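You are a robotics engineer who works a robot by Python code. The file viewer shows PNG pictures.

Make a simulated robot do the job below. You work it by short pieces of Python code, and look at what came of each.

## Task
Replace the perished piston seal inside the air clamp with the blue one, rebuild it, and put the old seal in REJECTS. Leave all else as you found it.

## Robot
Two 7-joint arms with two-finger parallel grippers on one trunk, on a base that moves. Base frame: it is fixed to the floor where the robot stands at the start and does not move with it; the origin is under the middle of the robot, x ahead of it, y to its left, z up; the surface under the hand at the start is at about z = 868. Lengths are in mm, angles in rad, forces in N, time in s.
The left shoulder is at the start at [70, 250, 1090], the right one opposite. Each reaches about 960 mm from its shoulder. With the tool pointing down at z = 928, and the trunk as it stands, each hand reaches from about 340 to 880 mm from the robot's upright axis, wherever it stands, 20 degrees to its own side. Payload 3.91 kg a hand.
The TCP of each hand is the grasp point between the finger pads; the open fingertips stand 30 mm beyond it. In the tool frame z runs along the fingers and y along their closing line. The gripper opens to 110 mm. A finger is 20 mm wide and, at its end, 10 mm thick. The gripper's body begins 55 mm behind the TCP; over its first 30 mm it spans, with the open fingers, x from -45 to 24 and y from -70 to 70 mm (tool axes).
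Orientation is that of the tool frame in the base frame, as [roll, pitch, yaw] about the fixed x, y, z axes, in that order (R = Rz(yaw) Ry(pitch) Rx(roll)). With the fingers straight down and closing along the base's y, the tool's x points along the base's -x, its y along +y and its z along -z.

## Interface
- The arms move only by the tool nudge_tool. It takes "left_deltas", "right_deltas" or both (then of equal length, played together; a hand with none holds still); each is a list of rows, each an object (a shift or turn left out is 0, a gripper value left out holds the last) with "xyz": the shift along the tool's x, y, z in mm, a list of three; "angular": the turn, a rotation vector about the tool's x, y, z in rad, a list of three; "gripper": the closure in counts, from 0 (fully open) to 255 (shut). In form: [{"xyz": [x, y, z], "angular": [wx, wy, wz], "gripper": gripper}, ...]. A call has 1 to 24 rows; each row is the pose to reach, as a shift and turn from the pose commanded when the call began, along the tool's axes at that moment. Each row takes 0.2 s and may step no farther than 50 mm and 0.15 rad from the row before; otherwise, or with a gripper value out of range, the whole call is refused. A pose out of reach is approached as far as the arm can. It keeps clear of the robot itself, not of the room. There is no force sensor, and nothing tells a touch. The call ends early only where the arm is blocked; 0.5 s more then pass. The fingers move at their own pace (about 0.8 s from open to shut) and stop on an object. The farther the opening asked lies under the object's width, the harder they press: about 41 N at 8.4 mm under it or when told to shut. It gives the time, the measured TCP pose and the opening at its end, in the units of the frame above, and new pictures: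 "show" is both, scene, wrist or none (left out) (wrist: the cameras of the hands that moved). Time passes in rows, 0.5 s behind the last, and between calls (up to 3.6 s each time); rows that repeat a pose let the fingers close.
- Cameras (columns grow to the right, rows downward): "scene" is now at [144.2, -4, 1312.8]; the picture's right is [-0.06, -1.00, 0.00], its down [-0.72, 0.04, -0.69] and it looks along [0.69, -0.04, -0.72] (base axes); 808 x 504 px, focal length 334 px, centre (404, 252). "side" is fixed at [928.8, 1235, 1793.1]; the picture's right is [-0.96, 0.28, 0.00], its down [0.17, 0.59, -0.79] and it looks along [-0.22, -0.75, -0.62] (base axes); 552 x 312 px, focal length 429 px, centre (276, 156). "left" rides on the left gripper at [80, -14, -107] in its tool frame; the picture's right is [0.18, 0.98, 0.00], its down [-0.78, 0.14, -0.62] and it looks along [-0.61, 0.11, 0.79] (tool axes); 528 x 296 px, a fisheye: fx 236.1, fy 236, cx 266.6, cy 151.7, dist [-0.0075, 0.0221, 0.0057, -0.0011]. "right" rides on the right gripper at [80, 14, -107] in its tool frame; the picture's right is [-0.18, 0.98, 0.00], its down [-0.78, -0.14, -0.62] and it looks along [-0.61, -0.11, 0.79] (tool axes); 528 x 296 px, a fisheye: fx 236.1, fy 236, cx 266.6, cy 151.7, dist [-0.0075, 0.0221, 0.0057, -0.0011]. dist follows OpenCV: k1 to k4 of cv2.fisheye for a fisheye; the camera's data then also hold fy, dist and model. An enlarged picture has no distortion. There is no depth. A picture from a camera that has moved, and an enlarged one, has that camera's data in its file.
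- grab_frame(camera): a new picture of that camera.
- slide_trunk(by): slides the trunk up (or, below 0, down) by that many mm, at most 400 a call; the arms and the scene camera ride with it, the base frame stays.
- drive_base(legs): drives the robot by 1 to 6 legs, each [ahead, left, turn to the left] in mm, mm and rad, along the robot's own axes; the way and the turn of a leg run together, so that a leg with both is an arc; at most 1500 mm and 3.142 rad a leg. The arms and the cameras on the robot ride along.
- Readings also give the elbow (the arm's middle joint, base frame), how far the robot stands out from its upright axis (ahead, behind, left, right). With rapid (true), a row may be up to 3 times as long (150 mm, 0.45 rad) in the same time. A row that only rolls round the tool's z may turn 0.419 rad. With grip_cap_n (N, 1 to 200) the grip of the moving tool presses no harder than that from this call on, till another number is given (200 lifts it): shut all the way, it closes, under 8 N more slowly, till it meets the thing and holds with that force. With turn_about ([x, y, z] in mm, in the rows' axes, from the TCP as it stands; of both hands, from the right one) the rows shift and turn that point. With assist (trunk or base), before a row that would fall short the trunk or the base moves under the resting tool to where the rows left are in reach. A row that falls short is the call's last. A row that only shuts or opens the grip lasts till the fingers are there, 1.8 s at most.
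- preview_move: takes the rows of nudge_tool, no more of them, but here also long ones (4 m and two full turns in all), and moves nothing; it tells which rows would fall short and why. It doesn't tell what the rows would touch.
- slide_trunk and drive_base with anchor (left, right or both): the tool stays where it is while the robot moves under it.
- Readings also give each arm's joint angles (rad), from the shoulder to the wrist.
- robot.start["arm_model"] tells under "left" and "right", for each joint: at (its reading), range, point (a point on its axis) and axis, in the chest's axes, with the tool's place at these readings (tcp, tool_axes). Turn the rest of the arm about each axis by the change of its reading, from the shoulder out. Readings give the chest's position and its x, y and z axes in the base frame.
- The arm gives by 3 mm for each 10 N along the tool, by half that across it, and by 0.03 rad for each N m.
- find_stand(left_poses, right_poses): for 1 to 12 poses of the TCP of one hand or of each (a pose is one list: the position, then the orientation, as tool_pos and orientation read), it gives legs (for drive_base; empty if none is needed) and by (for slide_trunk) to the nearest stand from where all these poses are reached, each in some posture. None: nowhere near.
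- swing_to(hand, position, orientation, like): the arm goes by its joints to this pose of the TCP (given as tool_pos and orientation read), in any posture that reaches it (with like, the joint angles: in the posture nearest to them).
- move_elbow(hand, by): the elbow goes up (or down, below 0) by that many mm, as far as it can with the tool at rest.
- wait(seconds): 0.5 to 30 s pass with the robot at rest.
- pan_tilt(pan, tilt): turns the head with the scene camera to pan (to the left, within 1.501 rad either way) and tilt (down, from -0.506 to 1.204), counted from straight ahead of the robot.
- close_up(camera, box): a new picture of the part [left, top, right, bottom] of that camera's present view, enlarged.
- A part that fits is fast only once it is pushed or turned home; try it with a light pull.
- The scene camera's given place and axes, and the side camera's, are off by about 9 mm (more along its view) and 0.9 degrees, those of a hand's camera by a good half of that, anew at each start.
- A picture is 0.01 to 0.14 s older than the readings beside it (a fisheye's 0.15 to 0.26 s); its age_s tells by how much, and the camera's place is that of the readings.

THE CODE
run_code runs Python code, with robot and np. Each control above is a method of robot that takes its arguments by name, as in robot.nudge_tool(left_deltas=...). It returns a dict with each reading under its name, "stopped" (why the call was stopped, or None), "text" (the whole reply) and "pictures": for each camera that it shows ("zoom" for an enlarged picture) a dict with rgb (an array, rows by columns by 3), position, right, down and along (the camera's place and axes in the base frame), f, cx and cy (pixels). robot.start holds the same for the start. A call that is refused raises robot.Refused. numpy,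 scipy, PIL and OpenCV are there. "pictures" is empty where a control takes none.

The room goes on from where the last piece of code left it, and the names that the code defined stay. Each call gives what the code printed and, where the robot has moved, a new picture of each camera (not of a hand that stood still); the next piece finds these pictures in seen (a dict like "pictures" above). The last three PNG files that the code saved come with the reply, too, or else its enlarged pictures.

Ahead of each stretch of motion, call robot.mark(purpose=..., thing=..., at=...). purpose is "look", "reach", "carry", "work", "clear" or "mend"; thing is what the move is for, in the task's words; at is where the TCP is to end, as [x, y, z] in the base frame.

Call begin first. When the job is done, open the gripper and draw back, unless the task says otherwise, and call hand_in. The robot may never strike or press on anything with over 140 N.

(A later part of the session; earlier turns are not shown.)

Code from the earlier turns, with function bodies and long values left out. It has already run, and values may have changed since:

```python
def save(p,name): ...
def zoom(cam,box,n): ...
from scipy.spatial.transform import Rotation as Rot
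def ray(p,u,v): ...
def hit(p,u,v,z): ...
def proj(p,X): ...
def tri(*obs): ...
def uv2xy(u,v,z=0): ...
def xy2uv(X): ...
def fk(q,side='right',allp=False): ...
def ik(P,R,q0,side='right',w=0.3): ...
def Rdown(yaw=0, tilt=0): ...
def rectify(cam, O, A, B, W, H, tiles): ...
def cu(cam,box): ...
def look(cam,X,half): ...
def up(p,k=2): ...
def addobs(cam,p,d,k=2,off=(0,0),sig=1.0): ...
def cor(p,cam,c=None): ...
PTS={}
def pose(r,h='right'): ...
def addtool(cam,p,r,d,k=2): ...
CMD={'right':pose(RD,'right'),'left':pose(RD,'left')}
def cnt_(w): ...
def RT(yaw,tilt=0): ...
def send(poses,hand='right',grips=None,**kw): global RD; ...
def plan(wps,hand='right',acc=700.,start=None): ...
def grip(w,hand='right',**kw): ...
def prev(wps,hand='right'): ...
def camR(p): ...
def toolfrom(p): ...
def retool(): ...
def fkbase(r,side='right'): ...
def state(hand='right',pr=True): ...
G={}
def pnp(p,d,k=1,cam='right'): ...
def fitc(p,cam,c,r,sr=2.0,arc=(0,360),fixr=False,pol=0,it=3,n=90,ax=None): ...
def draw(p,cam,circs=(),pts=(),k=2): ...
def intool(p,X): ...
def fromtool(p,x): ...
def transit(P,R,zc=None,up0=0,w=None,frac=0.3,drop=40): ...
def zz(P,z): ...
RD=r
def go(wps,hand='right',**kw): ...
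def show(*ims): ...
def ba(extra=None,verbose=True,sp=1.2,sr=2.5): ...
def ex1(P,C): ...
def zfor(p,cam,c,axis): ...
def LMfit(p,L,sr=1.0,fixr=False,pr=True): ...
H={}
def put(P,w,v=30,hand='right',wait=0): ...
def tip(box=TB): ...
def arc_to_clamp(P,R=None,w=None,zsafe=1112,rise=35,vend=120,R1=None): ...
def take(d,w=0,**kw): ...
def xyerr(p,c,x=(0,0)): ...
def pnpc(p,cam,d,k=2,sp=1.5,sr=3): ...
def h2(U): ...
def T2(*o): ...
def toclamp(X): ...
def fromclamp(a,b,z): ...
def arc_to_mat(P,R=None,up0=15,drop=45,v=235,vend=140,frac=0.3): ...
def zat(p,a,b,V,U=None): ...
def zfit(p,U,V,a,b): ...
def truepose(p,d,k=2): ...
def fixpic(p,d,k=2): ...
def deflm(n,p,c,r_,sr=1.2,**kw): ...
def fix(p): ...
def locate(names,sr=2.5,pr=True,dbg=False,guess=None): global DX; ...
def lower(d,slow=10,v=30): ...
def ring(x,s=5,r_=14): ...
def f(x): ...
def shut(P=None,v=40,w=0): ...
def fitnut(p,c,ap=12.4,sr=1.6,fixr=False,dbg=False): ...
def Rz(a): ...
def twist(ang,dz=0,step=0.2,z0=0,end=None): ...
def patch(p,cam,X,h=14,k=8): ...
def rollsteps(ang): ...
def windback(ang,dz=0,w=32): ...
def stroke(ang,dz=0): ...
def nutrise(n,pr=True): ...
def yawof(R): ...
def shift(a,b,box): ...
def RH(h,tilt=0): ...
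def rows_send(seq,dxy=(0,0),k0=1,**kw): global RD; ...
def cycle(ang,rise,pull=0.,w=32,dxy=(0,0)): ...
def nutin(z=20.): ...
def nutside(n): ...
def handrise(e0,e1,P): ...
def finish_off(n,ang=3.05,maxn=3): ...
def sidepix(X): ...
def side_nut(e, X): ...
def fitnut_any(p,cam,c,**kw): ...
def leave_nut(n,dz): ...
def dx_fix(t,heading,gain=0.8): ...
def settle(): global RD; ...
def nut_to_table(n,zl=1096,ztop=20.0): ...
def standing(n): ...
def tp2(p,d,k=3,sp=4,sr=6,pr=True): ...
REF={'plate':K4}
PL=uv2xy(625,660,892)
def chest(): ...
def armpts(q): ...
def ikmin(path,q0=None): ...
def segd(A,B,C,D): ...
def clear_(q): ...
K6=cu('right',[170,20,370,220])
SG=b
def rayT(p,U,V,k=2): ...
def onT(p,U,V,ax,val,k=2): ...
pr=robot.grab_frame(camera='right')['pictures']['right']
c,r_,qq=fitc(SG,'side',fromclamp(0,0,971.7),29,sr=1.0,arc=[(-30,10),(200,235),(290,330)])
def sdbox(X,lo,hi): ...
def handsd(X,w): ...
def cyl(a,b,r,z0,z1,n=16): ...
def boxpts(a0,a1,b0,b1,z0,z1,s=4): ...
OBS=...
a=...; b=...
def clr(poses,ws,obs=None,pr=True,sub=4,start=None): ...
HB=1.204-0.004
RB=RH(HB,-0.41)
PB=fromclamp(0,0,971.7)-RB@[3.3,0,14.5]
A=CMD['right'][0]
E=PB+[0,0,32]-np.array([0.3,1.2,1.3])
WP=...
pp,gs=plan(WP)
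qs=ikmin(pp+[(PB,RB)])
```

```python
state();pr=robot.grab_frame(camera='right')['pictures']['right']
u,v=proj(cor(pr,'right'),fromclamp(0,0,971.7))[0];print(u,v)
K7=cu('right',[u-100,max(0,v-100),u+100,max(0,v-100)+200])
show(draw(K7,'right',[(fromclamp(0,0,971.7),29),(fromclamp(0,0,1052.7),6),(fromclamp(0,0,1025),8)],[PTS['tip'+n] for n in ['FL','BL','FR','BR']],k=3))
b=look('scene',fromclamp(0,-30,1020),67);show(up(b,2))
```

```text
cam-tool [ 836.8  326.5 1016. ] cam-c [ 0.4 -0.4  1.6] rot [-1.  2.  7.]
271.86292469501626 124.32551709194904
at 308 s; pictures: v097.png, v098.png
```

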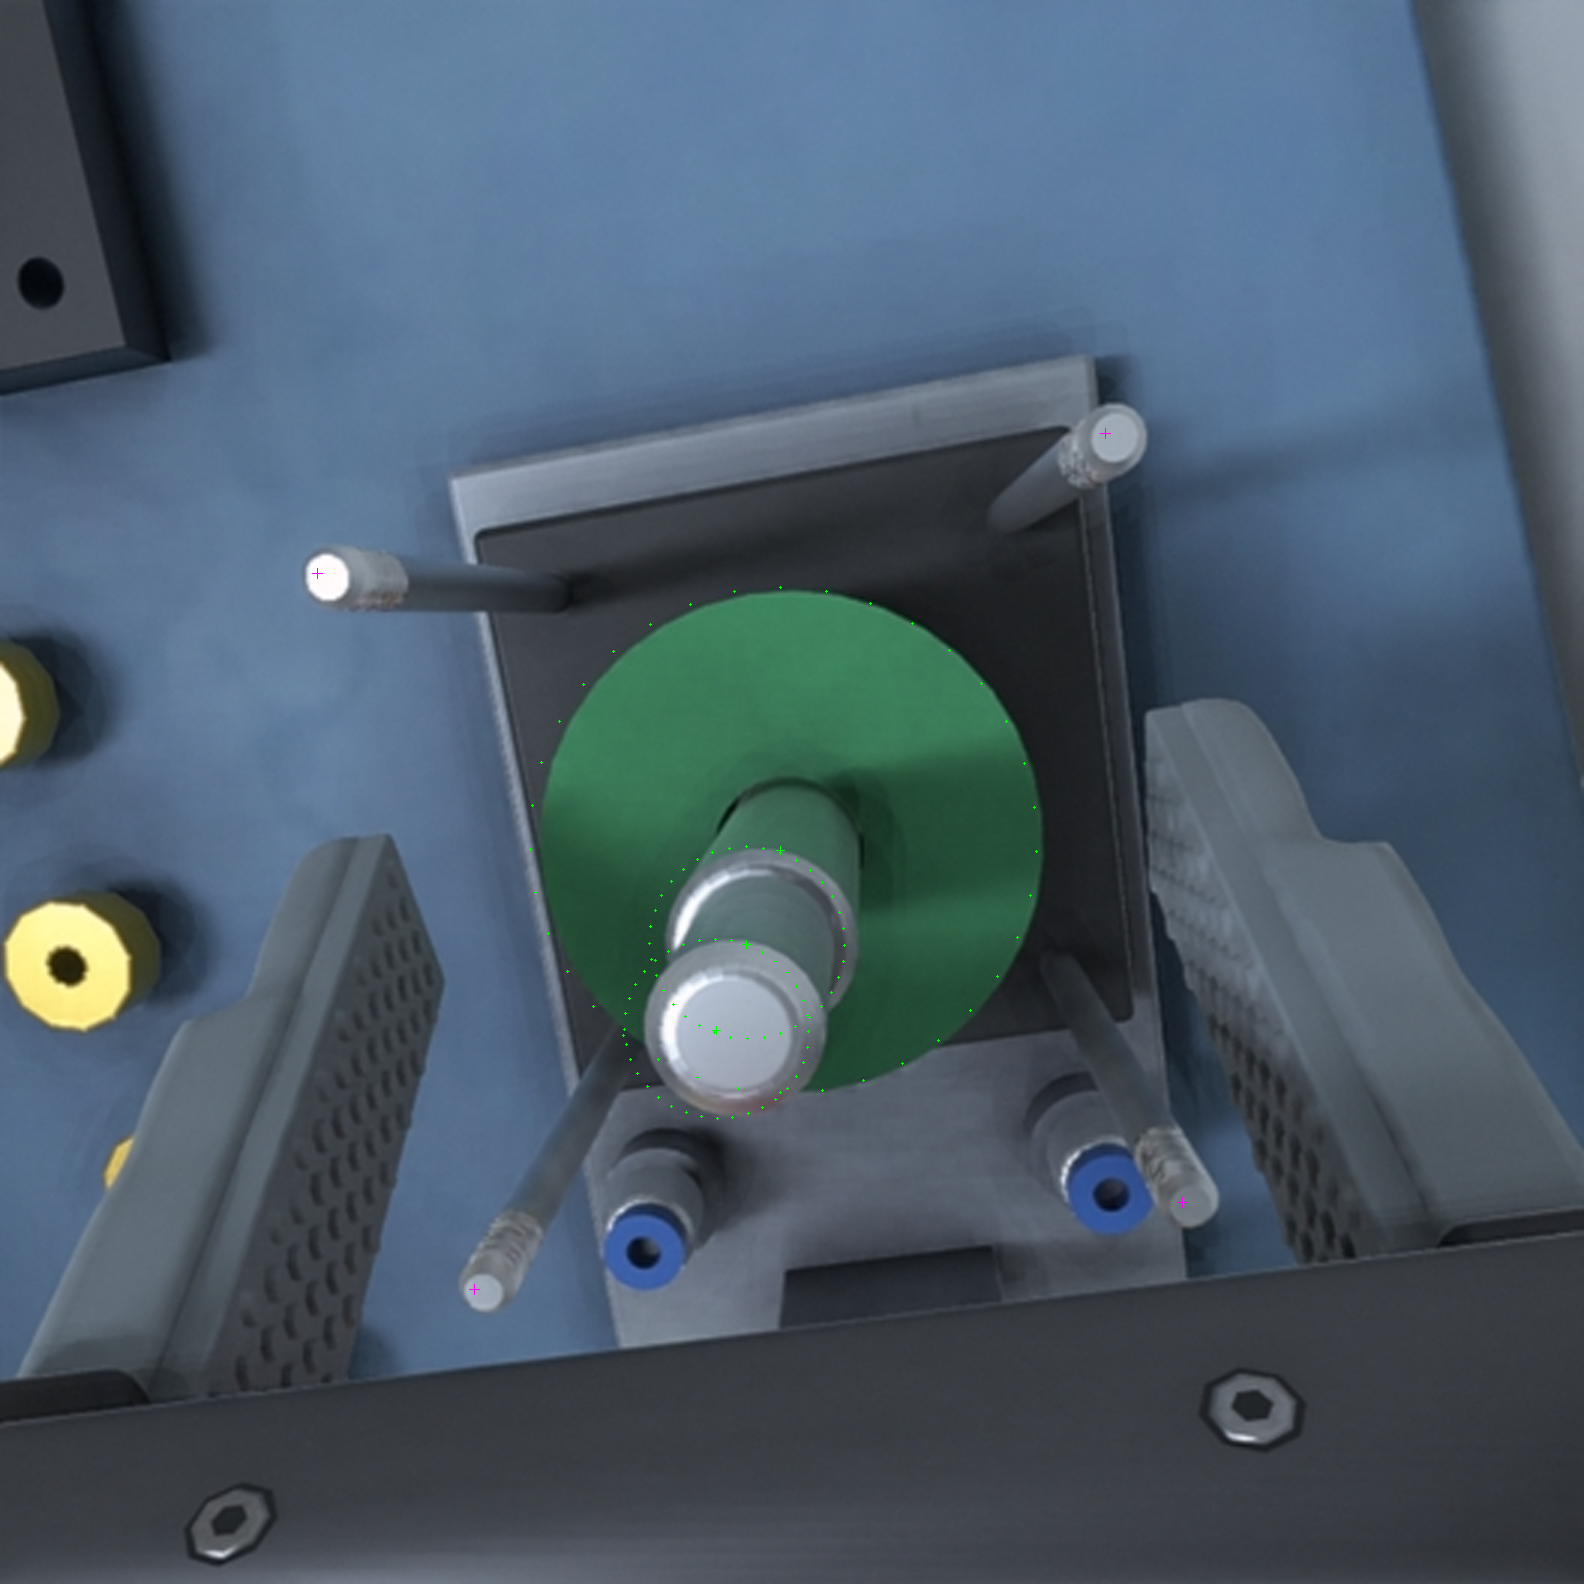

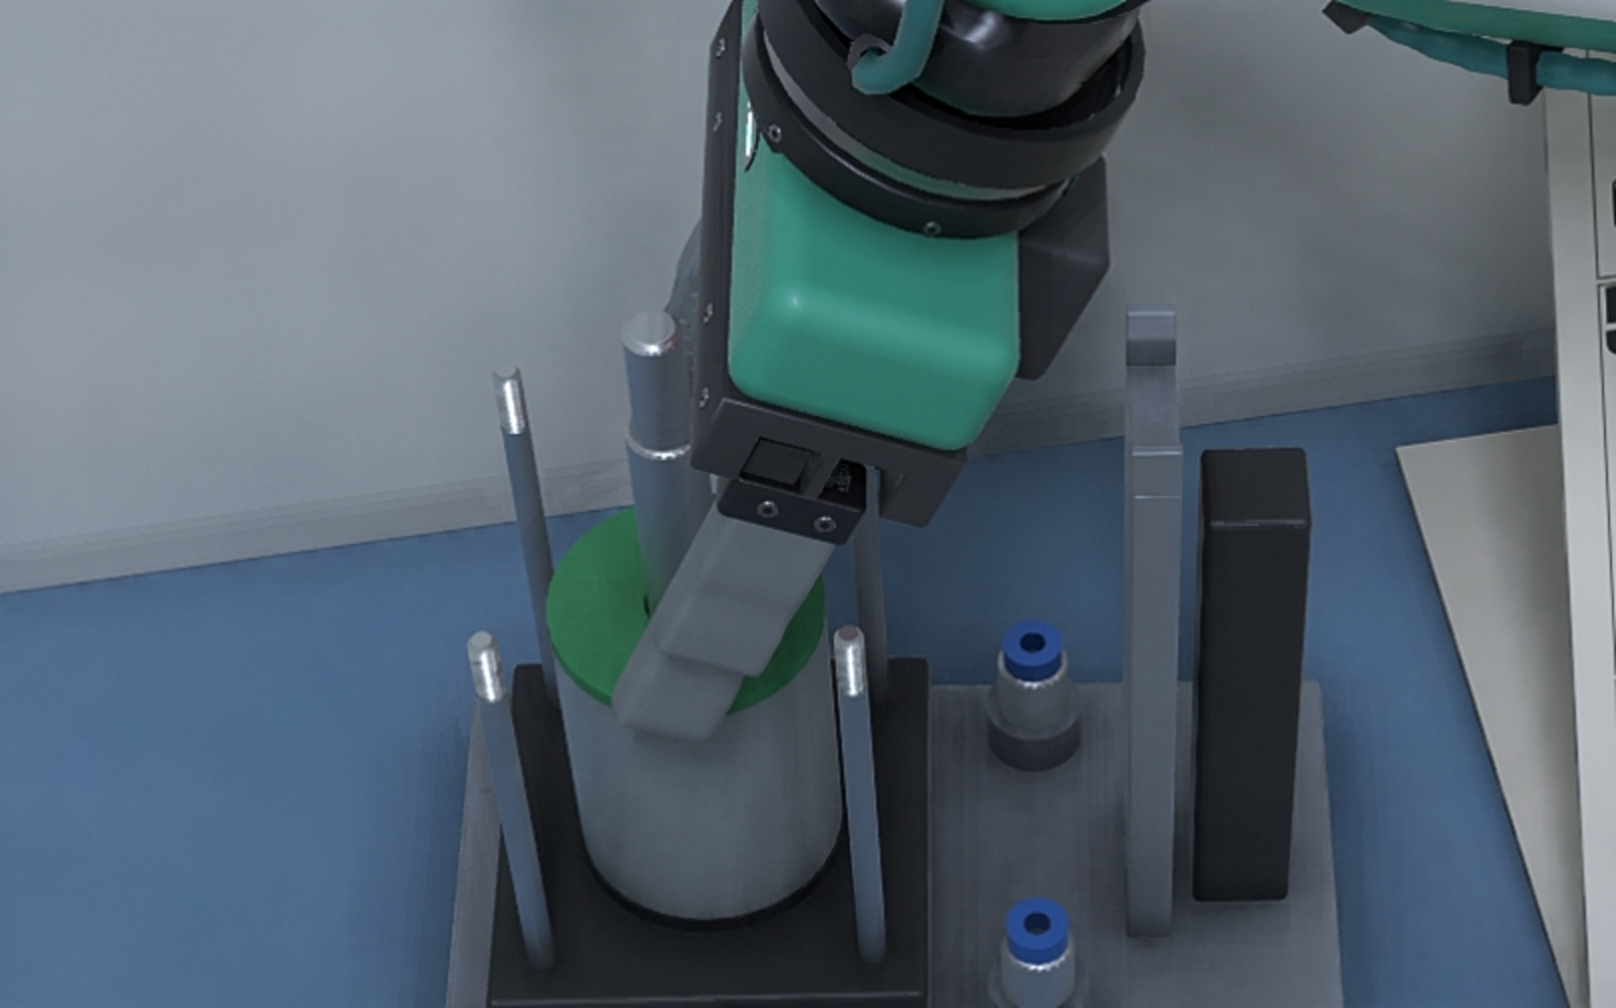

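```python
SC7=b
D7=dict(tipFL=(327,577),tipBL=(1114,436),tipFR=(484,1292),tipBR=(1193,1204),bFL=(450,479))
q7=tp2(K7,D7,sp=1.5,sr=2.5)
h3=lambda u:(u+.5)/3-.5
Q7=cor(q7,'right')
sc=pnpc(SC7,'scene',dict(tipFL=(481,643),tipBL=(507,376),tipFR=(849,637)),sp=1,sr=1.5)
for n,a_,b_ in [('fit',(644,1251),(1037,923)),('fit2',(1110,1194),(1032,642)),('rod',(733,1034),(649,330))]:
    X,e=tri((Q7,h3(a_[0]),h3(a_[1])),(sc,h2(b_[0]),h2(b_[1])));print(n,toclamp(X),e);PTS[n]=X
c,r_,qq=fitc(q7,'right',fromclamp(0,0,971.7),29,sr=1.5,arc=[(-110,210)]);print('gasket',toclamp(c),r_,qq)
for n in ['FL','BL','FR','BR']:
    c,r_,qq=fitc(q7,'right',PTS['tip'+n],2.0,sr=0.5);print(n,toclamp(c),r_,qq)
for n in ['fit','fit2']:
    c,r_,qq=fitc(q7,'right',PTS[n],2.5,sr=0.9);print(n,toclamp(c),r_,qq)
c,r_,qq=fitc(q7,'right',PTS['rod'],6,sr=0.5);print('rod',toclamp(c),r_,qq)
```

```text
true [ 836.11  327.21 1016.09] [  -0.2    -9.84 1016.09] true-cmd [-0.22  0.29  1.7 ] rot [3.  4.  4.9] rms 0.3
{'tipFL': [0.2, 0.0], 'tipBL': [0.2, 0.0], 'tipFR': [0.2, -0.0], 'tipBR': [-0.3, 0.2], 'bFL': [-0.7, -0.4]}
pnp [ 0.2  0.4 -0.2 -0.2 -0.1 -0.4] rms px 0.37
fit [-38.75 -71.42 907.84] [0.43, 0.43]
fit2 [ 38.5  -71.34 908.82] [0.53, 0.53]
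rod [   0.31    0.2  1053.26] [0.23, 0.23]
gasket [ -0.05   0.2  971.7 ] 28.783345140831823 0.875
FL [ -36.05   36.01 1003.1 ] 2.0003692194731015 1.0
BL [  36.33   36.14 1003.1 ] 2.308775016973528 0.6666666666666666
FR [ -36.15  -36.01 1003.1 ] 1.9519652597689332 0.9666666666666667
BR [  36.16  -35.96 1003.1 ] 2.22705639690107 0.7777777777777778
fit [-39.14 -71.29 907.84] 2.6626740848800954 0.7222222222222222
fit2 [ 38.39 -70.96 908.82] 2.7013267827830028 0.7888888888888889
rod [   0.5     0.28 1053.26] 5.8531319551613645 0.9777777777777777
at 308 s; pictures: none, as the robot has not moved
```

```python
for n in ['FL','BL','FR','BR']: deflm('t'+n,q7,PTS['tip'+n],2.0,sr=0.5)
for n in ['fit','fit2']: deflm(n,q7,PTS[n],6.0,sr=1.0)
P,R=toolfrom(q7)
d=PB-P;print(d)
r=go([dict(P=CMD['right'][0]+[d[0],d[1],-12],v=80,b=5),dict(P=CMD['right'][0]+d,v=50,w=68)])
```

```text
tFL [ 819.09  382.87 1003.1 ] 2.0 1.0 [-0.04  0.03  0.  ]
tBL [ 886.7   357.02 1003.1 ] 2.31 0.67 [0.36 0.01 0.  ]
tFR [ 793.16  315.68 1003.1 ] 1.95 0.97 [-0.14  0.04  0.  ]
tBR [ 860.67  289.78 1003.1 ] 2.23 0.78 [ 0.16 -0.02  0.  ]
fit [777.82 283.86 907.84] 6.67 0.68 [-0.21  0.3   0.  ]
fit2 [850.1  256.48 908.82] 6.57 0.5 [-0.06  0.56  0.  ]
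[  0.52   0.91 -32.4 ]
t 308.8 rows 4 meas [836.8 329.6 982.2] m-c [-0.1  1.8  0.2] rot mrad [-2.  4.  5.] w 68.1 q [ 1.15  0.5  -1.53  1.32 -1.68  0.96 -0.55]
at 309 s; pictures: scene, right, side
```

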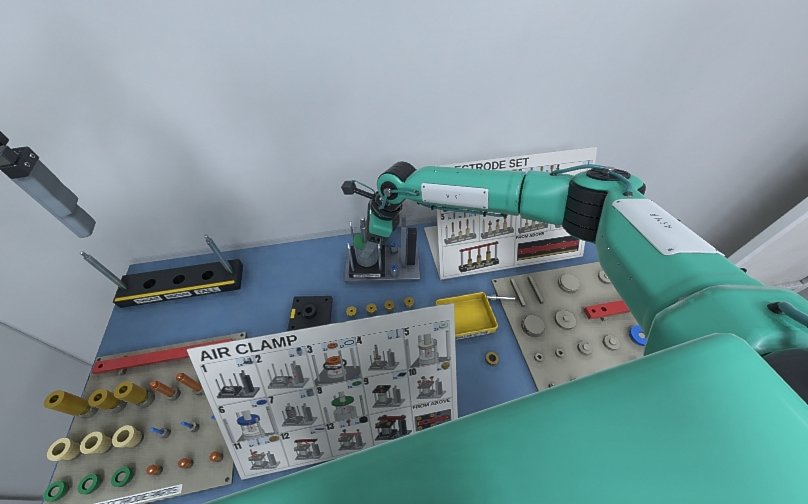

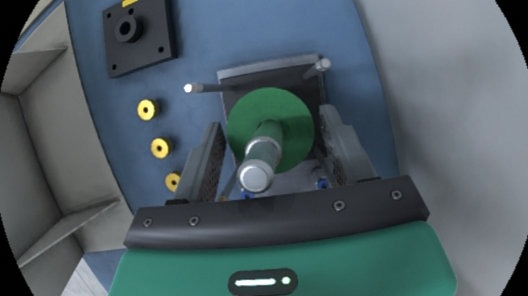

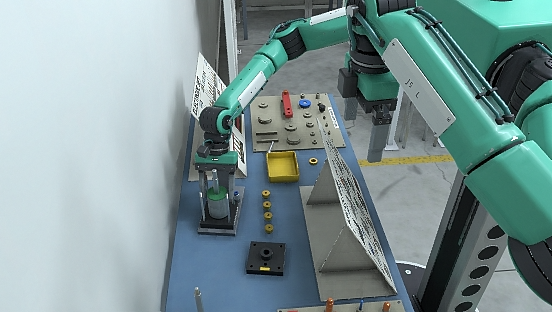

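```python
P,R=locate(['tFL','tBL','tFR','tBR','fit','fit2']);print(toclamp(P),toclamp(PB))
K8=cu('right',[170,30,370,230]);p8=fix(K8)
c,r_,qq=fitc(p8,'right',fromclamp(0,0,971.7),28.8,sr=1.5,arc=[(-70,190)]);print('gasket',toclamp(c),r_,qq,intool(p8,c))
show(draw(p8,'right',[(c,r_),(PTS['rod'],6)],[PTS['tip'+n] for n in ['FL','BL','FR','BR']],k=2))
b=look('scene',fromclamp(0,-30,1000),67);show(up(b,2))
```

```text
true [837.09 327.77 985.72] true-cmd [ 0.24 -0.05  3.74] rot [-1.6  6.3  4.4] {'tFL': 1.0, 'tBL': 0.69, 'tFR': 0.57, 'tBR': 0.59, 'fit': 0.68, 'fit2': 0.72} res [-0.36  0.09  0.38 -0.02  0.95 -0.17 -0.2  -0.07 -0.18  0.04  0.07  0.12]
[  0.52  -8.96 985.72] [ -0.03  -8.81 983.68]
gasket [ -0.01   0.42 971.7 ] 28.557261946691824 0.9692307692307692 [ 3.08 -0.45 16.59]
at 309 s; pictures: v099.png, v100.png
```

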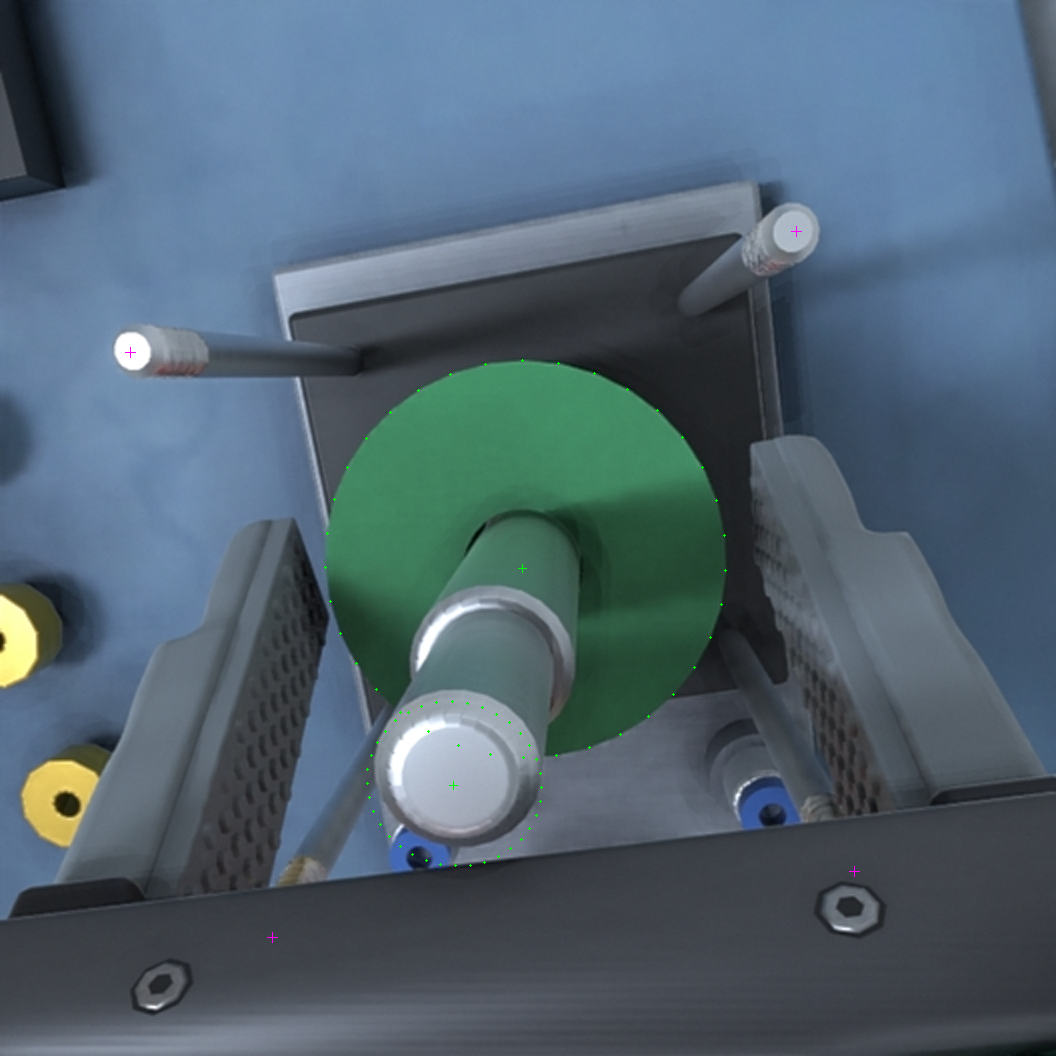

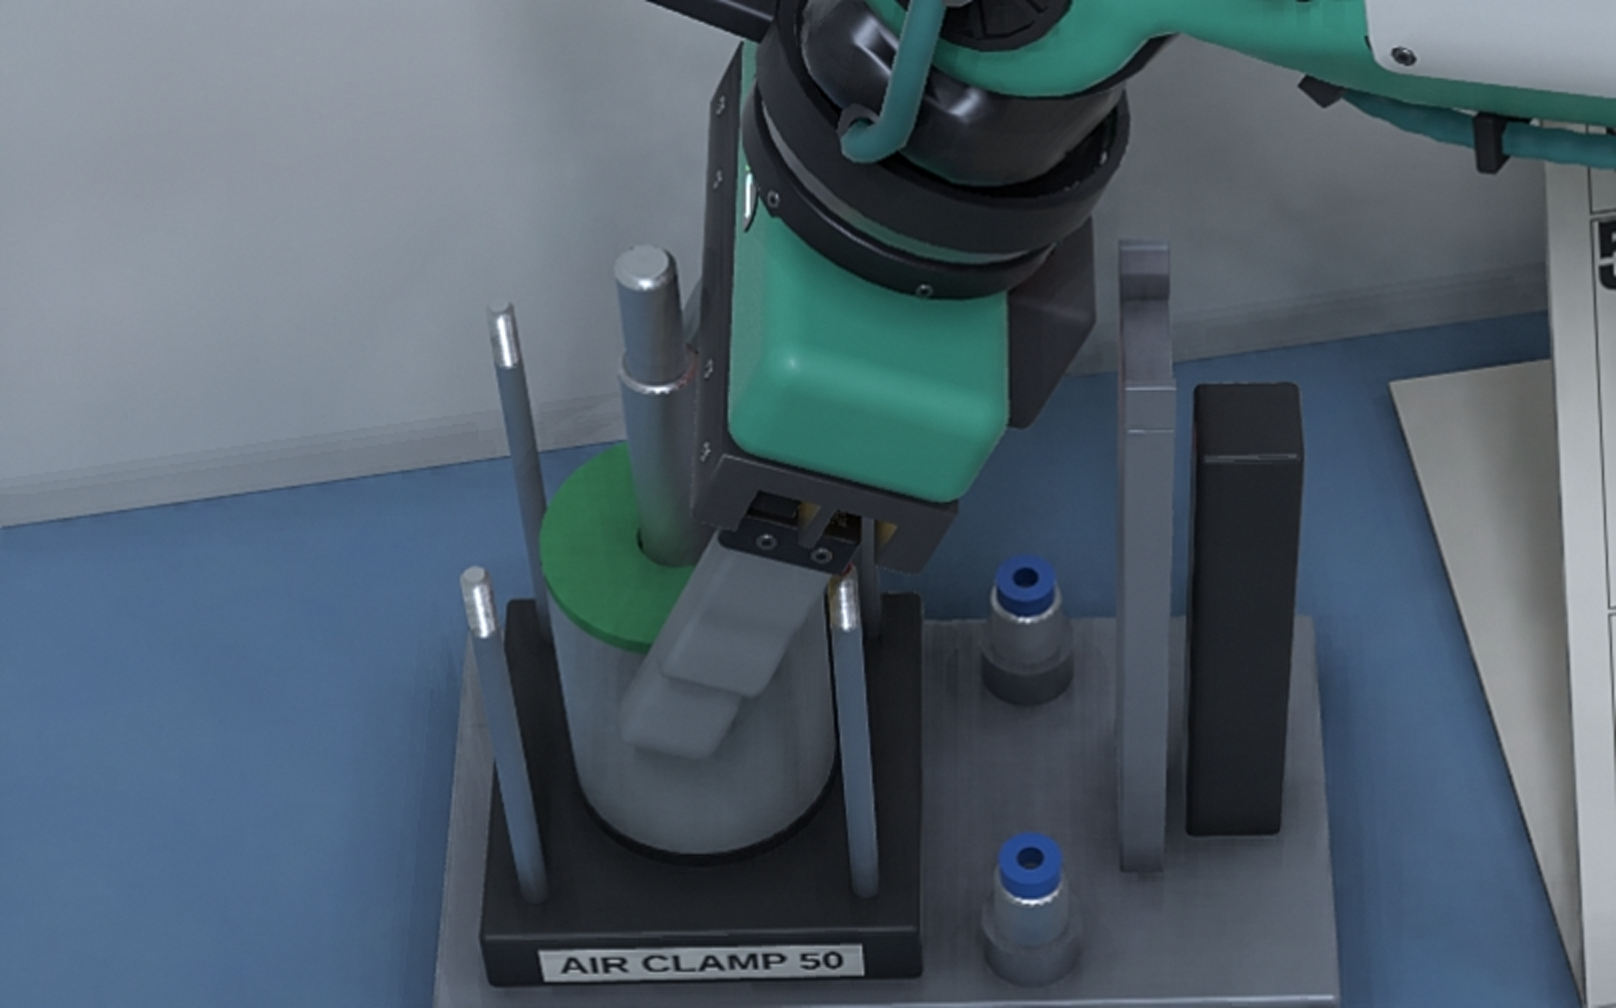

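```python
PTS['rod']=hit(Q7,h3(727),h3(1036),1053.0);print(toclamp(PTS['rod']))
PTS['fit']=hit(Q7,h3(644),h3(1251),908.3);PTS['fit2']=hit(Q7,h3(1110),h3(1194),908.3)
PTS['bFL2']=hit(Q7,h3(450),h3(479),872.5);PTS['bBL2']=hit(Q7,h3(1092),h3(354),872.5)
q8=tp2(K8,dict(tipFL=(133,351),tipBL=(794,230),bFL2=(273,274),bBL2=(757,181),rod=(447,777),fit=(419,858),fit2=(772,816)),k=2,sp=2.5,sr=2.5)
c,r_,qq=fitc(q8,'right',fromclamp(0,0,971.7),28.8,sr=1.5,arc=[(-70,190)]);print('gasket',toclamp(c),r_,qq,intool(q8,c))
clr([toolfrom(q8)],58);
```

```text
[  -0.06   -0.16 1053.  ]
true [837.17 327.61 986.64] [  0.65  -9.09 986.64] true-cmd [ 0.31 -0.22  4.66] rot [3.4 4.8 5. ] rms 0.41
{'tipFL': [-0.2, -0.7], 'tipBL': [-0.6, 0.1], 'bFL2': [0.2, 0.5], 'bBL2': [0.3, -0.5], 'rod': [0.6, 0.4], 'fit': [-0.1, -0.3], 'fit2': [-0.4, 0.2]}
gasket [  0.03   0.21 971.7 ] 28.73873070446096 0.9692307692307692 [ 2.54 -0.52 17.42]
{'rod': (3.6, 'body', 0), 'fork': (6.2, 'box', 0), 'tFL': (20.5, 'tip', 0), 'tBL': (20.4, 'tip', 0), 'tFR': (3.9, 'fing', 0), 'tBR': (3.8, 'fing', 0)}
at 309 s; pictures: none, as the robot has not moved
```

```python
print({k:v for k,v in K8.items() if k!='rgb'})
settle();print(RD['right_tool_pos'],RD['chest position'],RD['time_s'])
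K9=cu('right',[170,30,370,230])
c,r_,qq=fitc(K9,'right',fromclamp(0,0,971.7),28.8,sr=1.5,arc=[(-70,190)]);print('gasket',toclamp(c),r_,qq,intool(K9,c))
c,r_,qq=fitc(K8,'right',fromclamp(0,0,971.7),28.8,sr=1.5,arc=[(-70,190)]);print('gasket',toclamp(c),r_,qq,intool(K8,c))
print(toolfrom(K9)[0],toolfrom(K8)[0])
show(draw(K9,'right',[(c,r_),(PTS['rod'],6)],[PTS['tip'+n] for n in ['FL','BL','FR','BR']],k=2))
```

```text
{'position': array([ 861.5,  351.5, 1113.2]), 'right': array([ 0.86, -0.51, -0.07]), 'down': array([-0.47, -0.84,  0.26]), 'along': array([-0.19, -0.19, -0.96]), 'f': 528.9, 'cx': 253.6, 'cy': 327.5, 'age_s': 0.23}
[836.9, 329.8, 982.7] [185.9, 496.2, 1402.9] 309.3
gasket [  0.14  -0.08 971.7 ] 28.90792492675013 0.9538461538461539 [ 3.28 -0.24 14.56]
gasket [  0.18   0.76 971.7 ] 28.086288806620804 0.9538461538461539 [ 4.4  -0.22 14.52]
[837.04 327.89 983.76] [837.01 327.72 983.28]
at 309 s; pictures: scene, side, v101.png
```

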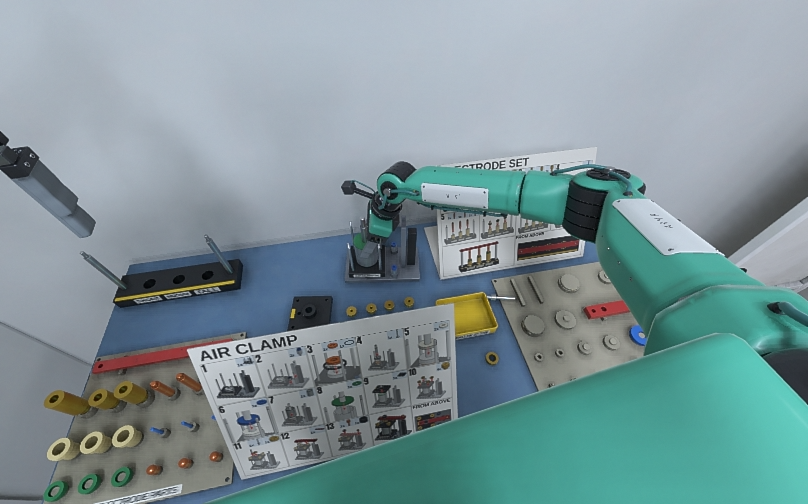

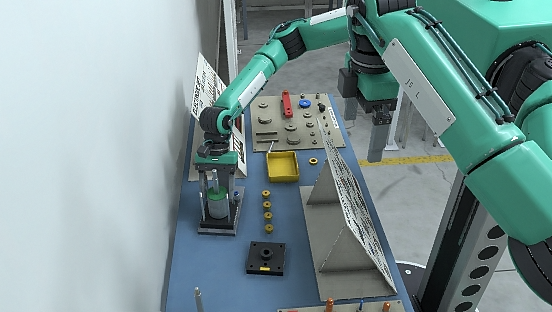

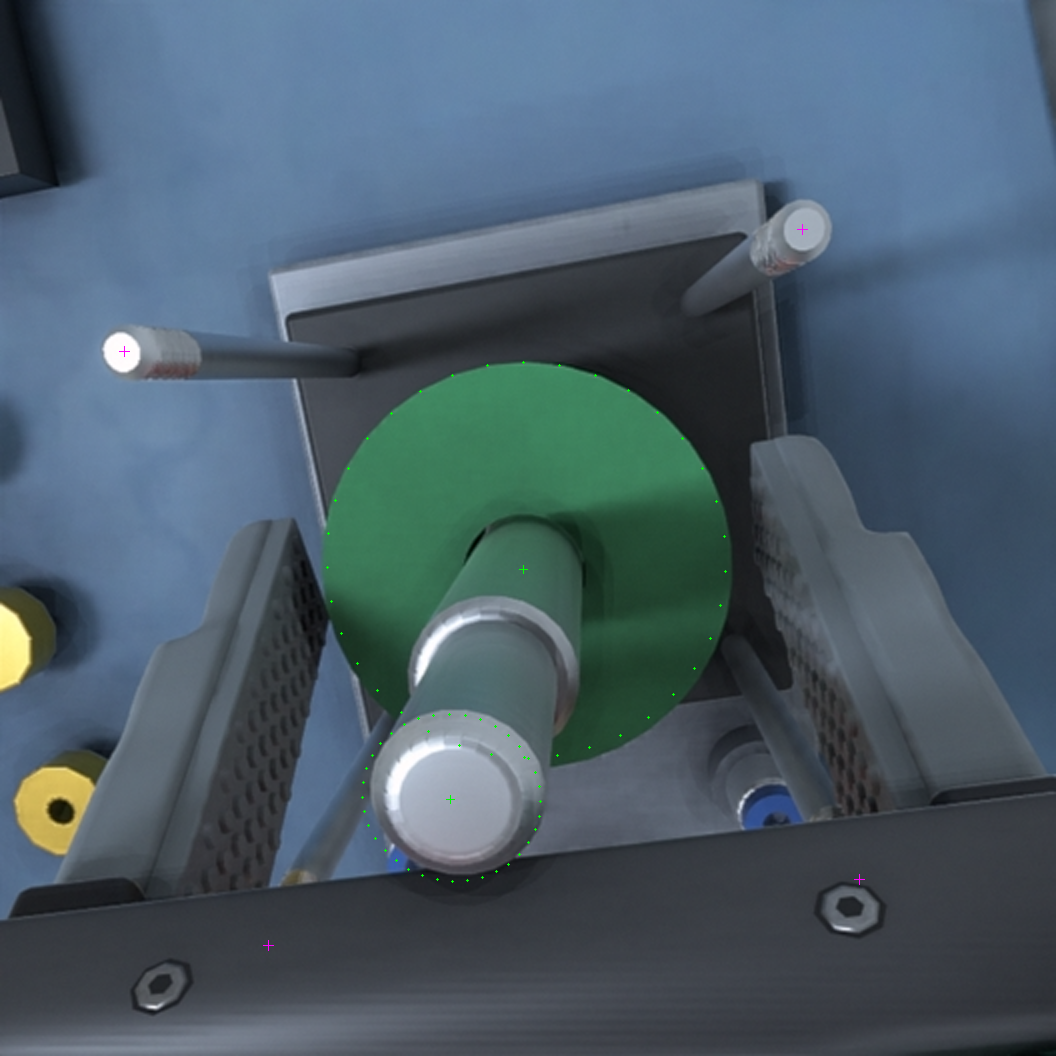

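```python
def go(wps,hand='right',hold=0,**kw):
    ps,gs=plan(wps,hand);ps=ps+[ps[-1]]*hold;gs=gs+[gs[-1]]*hold
    if len(ps)>24: raise Exception('too long %d'%len(ps))
    P0,R0=CMD[hand]
    rows=[{'xyz':[float(a) for a in R0.T@(P-P0)],'angular':[float(a) for a in Rot.from_matrix(R0.T@R).as_rotvec()]} for P,R in ps]
    t=robot.preview_move(**{hand+'_deltas':rows})['text']
    if 'every row is in reach' not in t: raise Exception(t)
    return send(ps,hand,gs,**kw)
r=grip(0);G['barrel']=CMD['right']
```

```text
t 310.3 rows 1 meas [836.7 329.7 982.7] m-c [-0.2  1.9  0.7] rot mrad [-3.  5.  5.] w 57.4 q [ 1.15  0.5  -1.53  1.32 -1.68  0.96 -0.55]
at 310 s; pictures: scene, right, side
```

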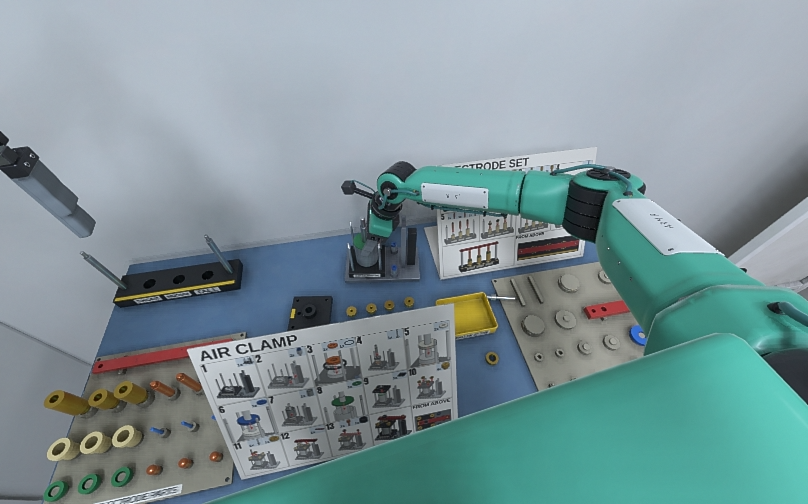

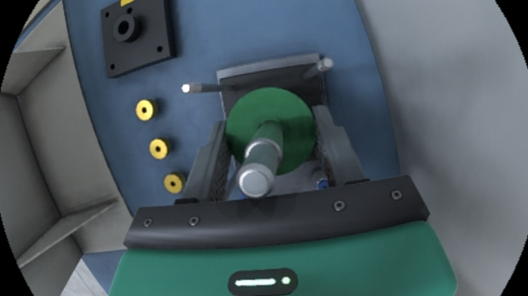

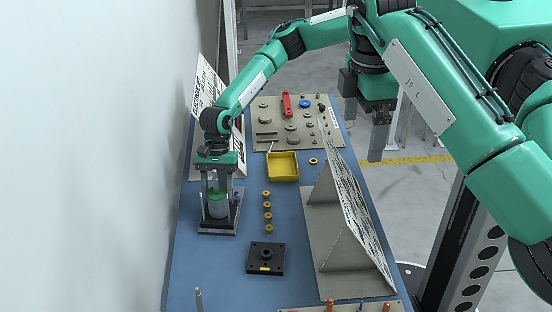

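```python
K10=cu('right',[170,30,370,230]);REF['barrel']=K10
c,r_,qq=fitc(K10,'right',fromclamp(0,0,971.7),28.8,sr=1.5,arc=[(0,140)]);print('gasket',toclamp(c),r_,qq,intool(K10,c))
SB0=look('side',fromclamp(0,0,935),46);CB0=look('scene',fromclamp(0,0,935),67)
show(up(K10,2));show(up(SB0,3))
```

```text
gasket [  0.19  -0.13 971.7 ] 28.981145768393304 0.9714285714285714 [ 3.35 -0.08 14.63]
at 310 s; pictures: v102.png, v103.png
```

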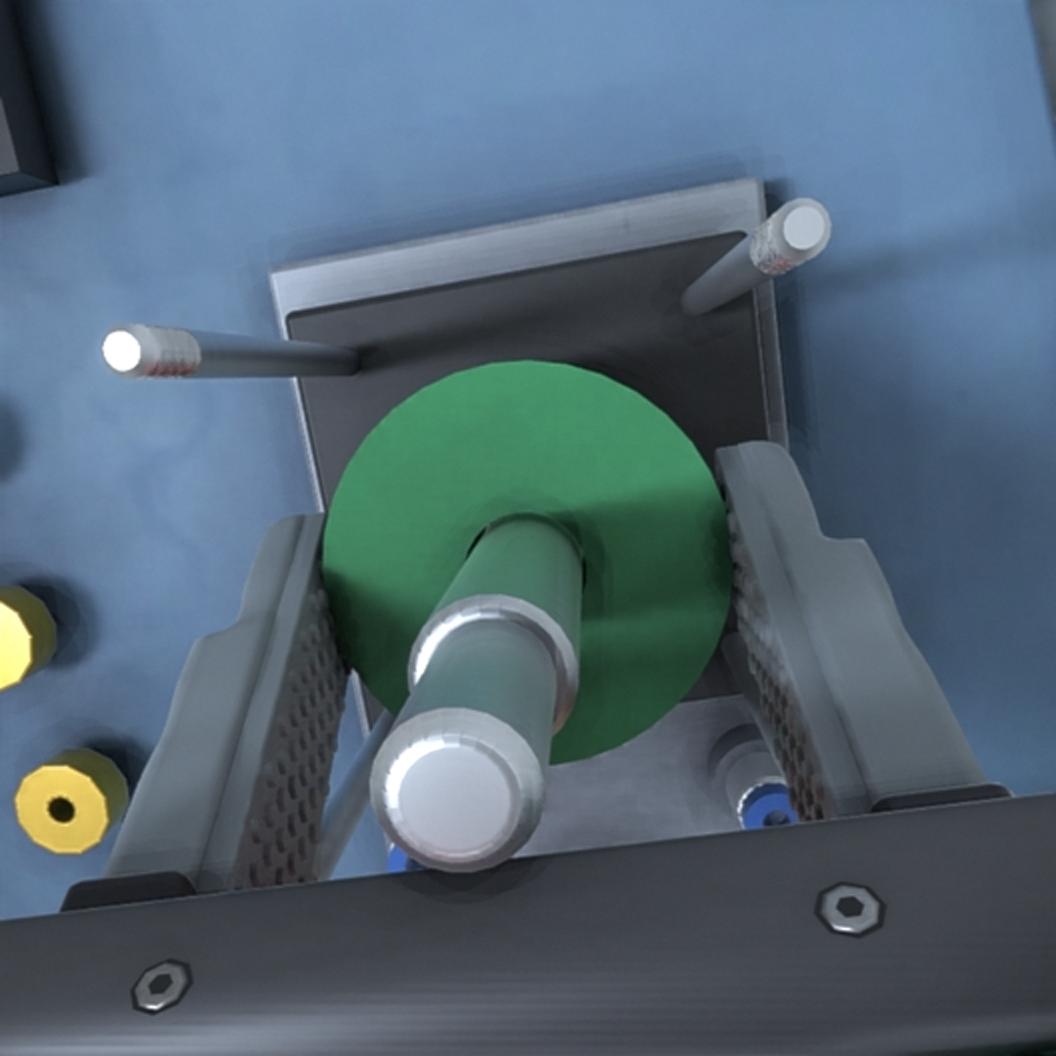

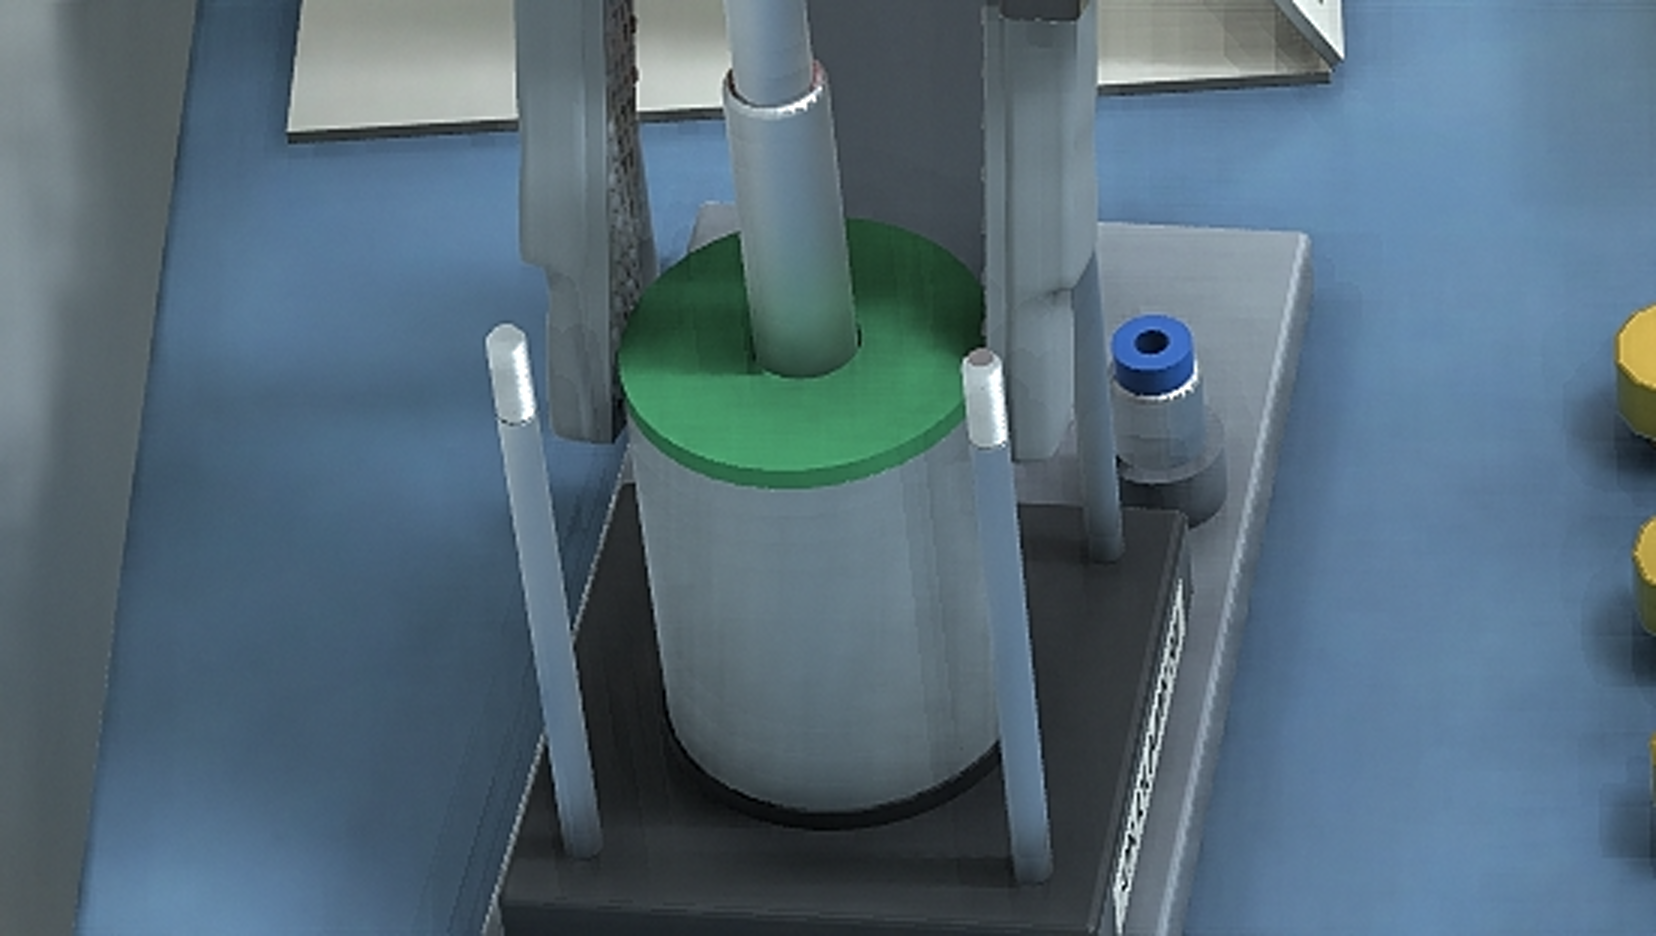

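```python
PBS=uv2xy(750,690,0)
robot.mark(purpose='carry',thing='barrel with its gasket',at=[float(PBS[0]),float(PBS[1]),951.])
P0=CMD['right'][0]
r=go([dict(P=P0+[0,0,16],v=28)],hold=1)
```

```text
t 311.4 rows 5 meas [836.1 327.9 997.8] m-c [-0.8  0.1 -0.2] rot mrad [-3.  7.  6.] w 57.4 q [ 1.17  0.51 -1.53  1.35 -1.67  0.98 -0.53]
at 311 s; pictures: scene, right, side
```

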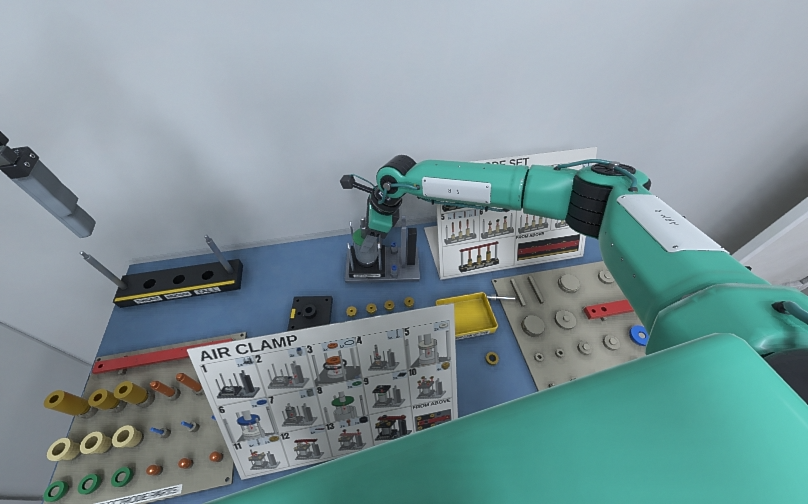

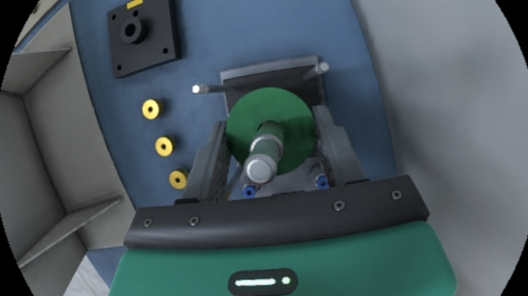

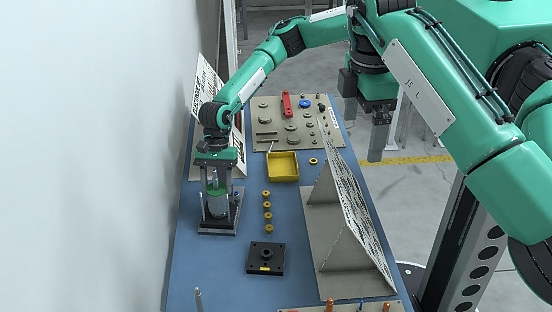

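```python
K11=cu('right',[170,30,370,230]);state()
SB1=look('side',fromclamp(0,0,935),46);CB1=look('scene',fromclamp(0,0,935),67)
show(draw(K11,'right',[(PTS['rod'],5.8)],[PTS['tip'+n] for n in ['FL','BL','FR','BR']],k=2));show(up(SB1,3));show(up(CB1,2))
```

```text
cam-tool [838.3 327.2 998.7] cam-c [ 1.4 -0.6  0.7] rot [-3.  2.  4.]
at 311 s; pictures: v104.png, v105.png, v106.png
```

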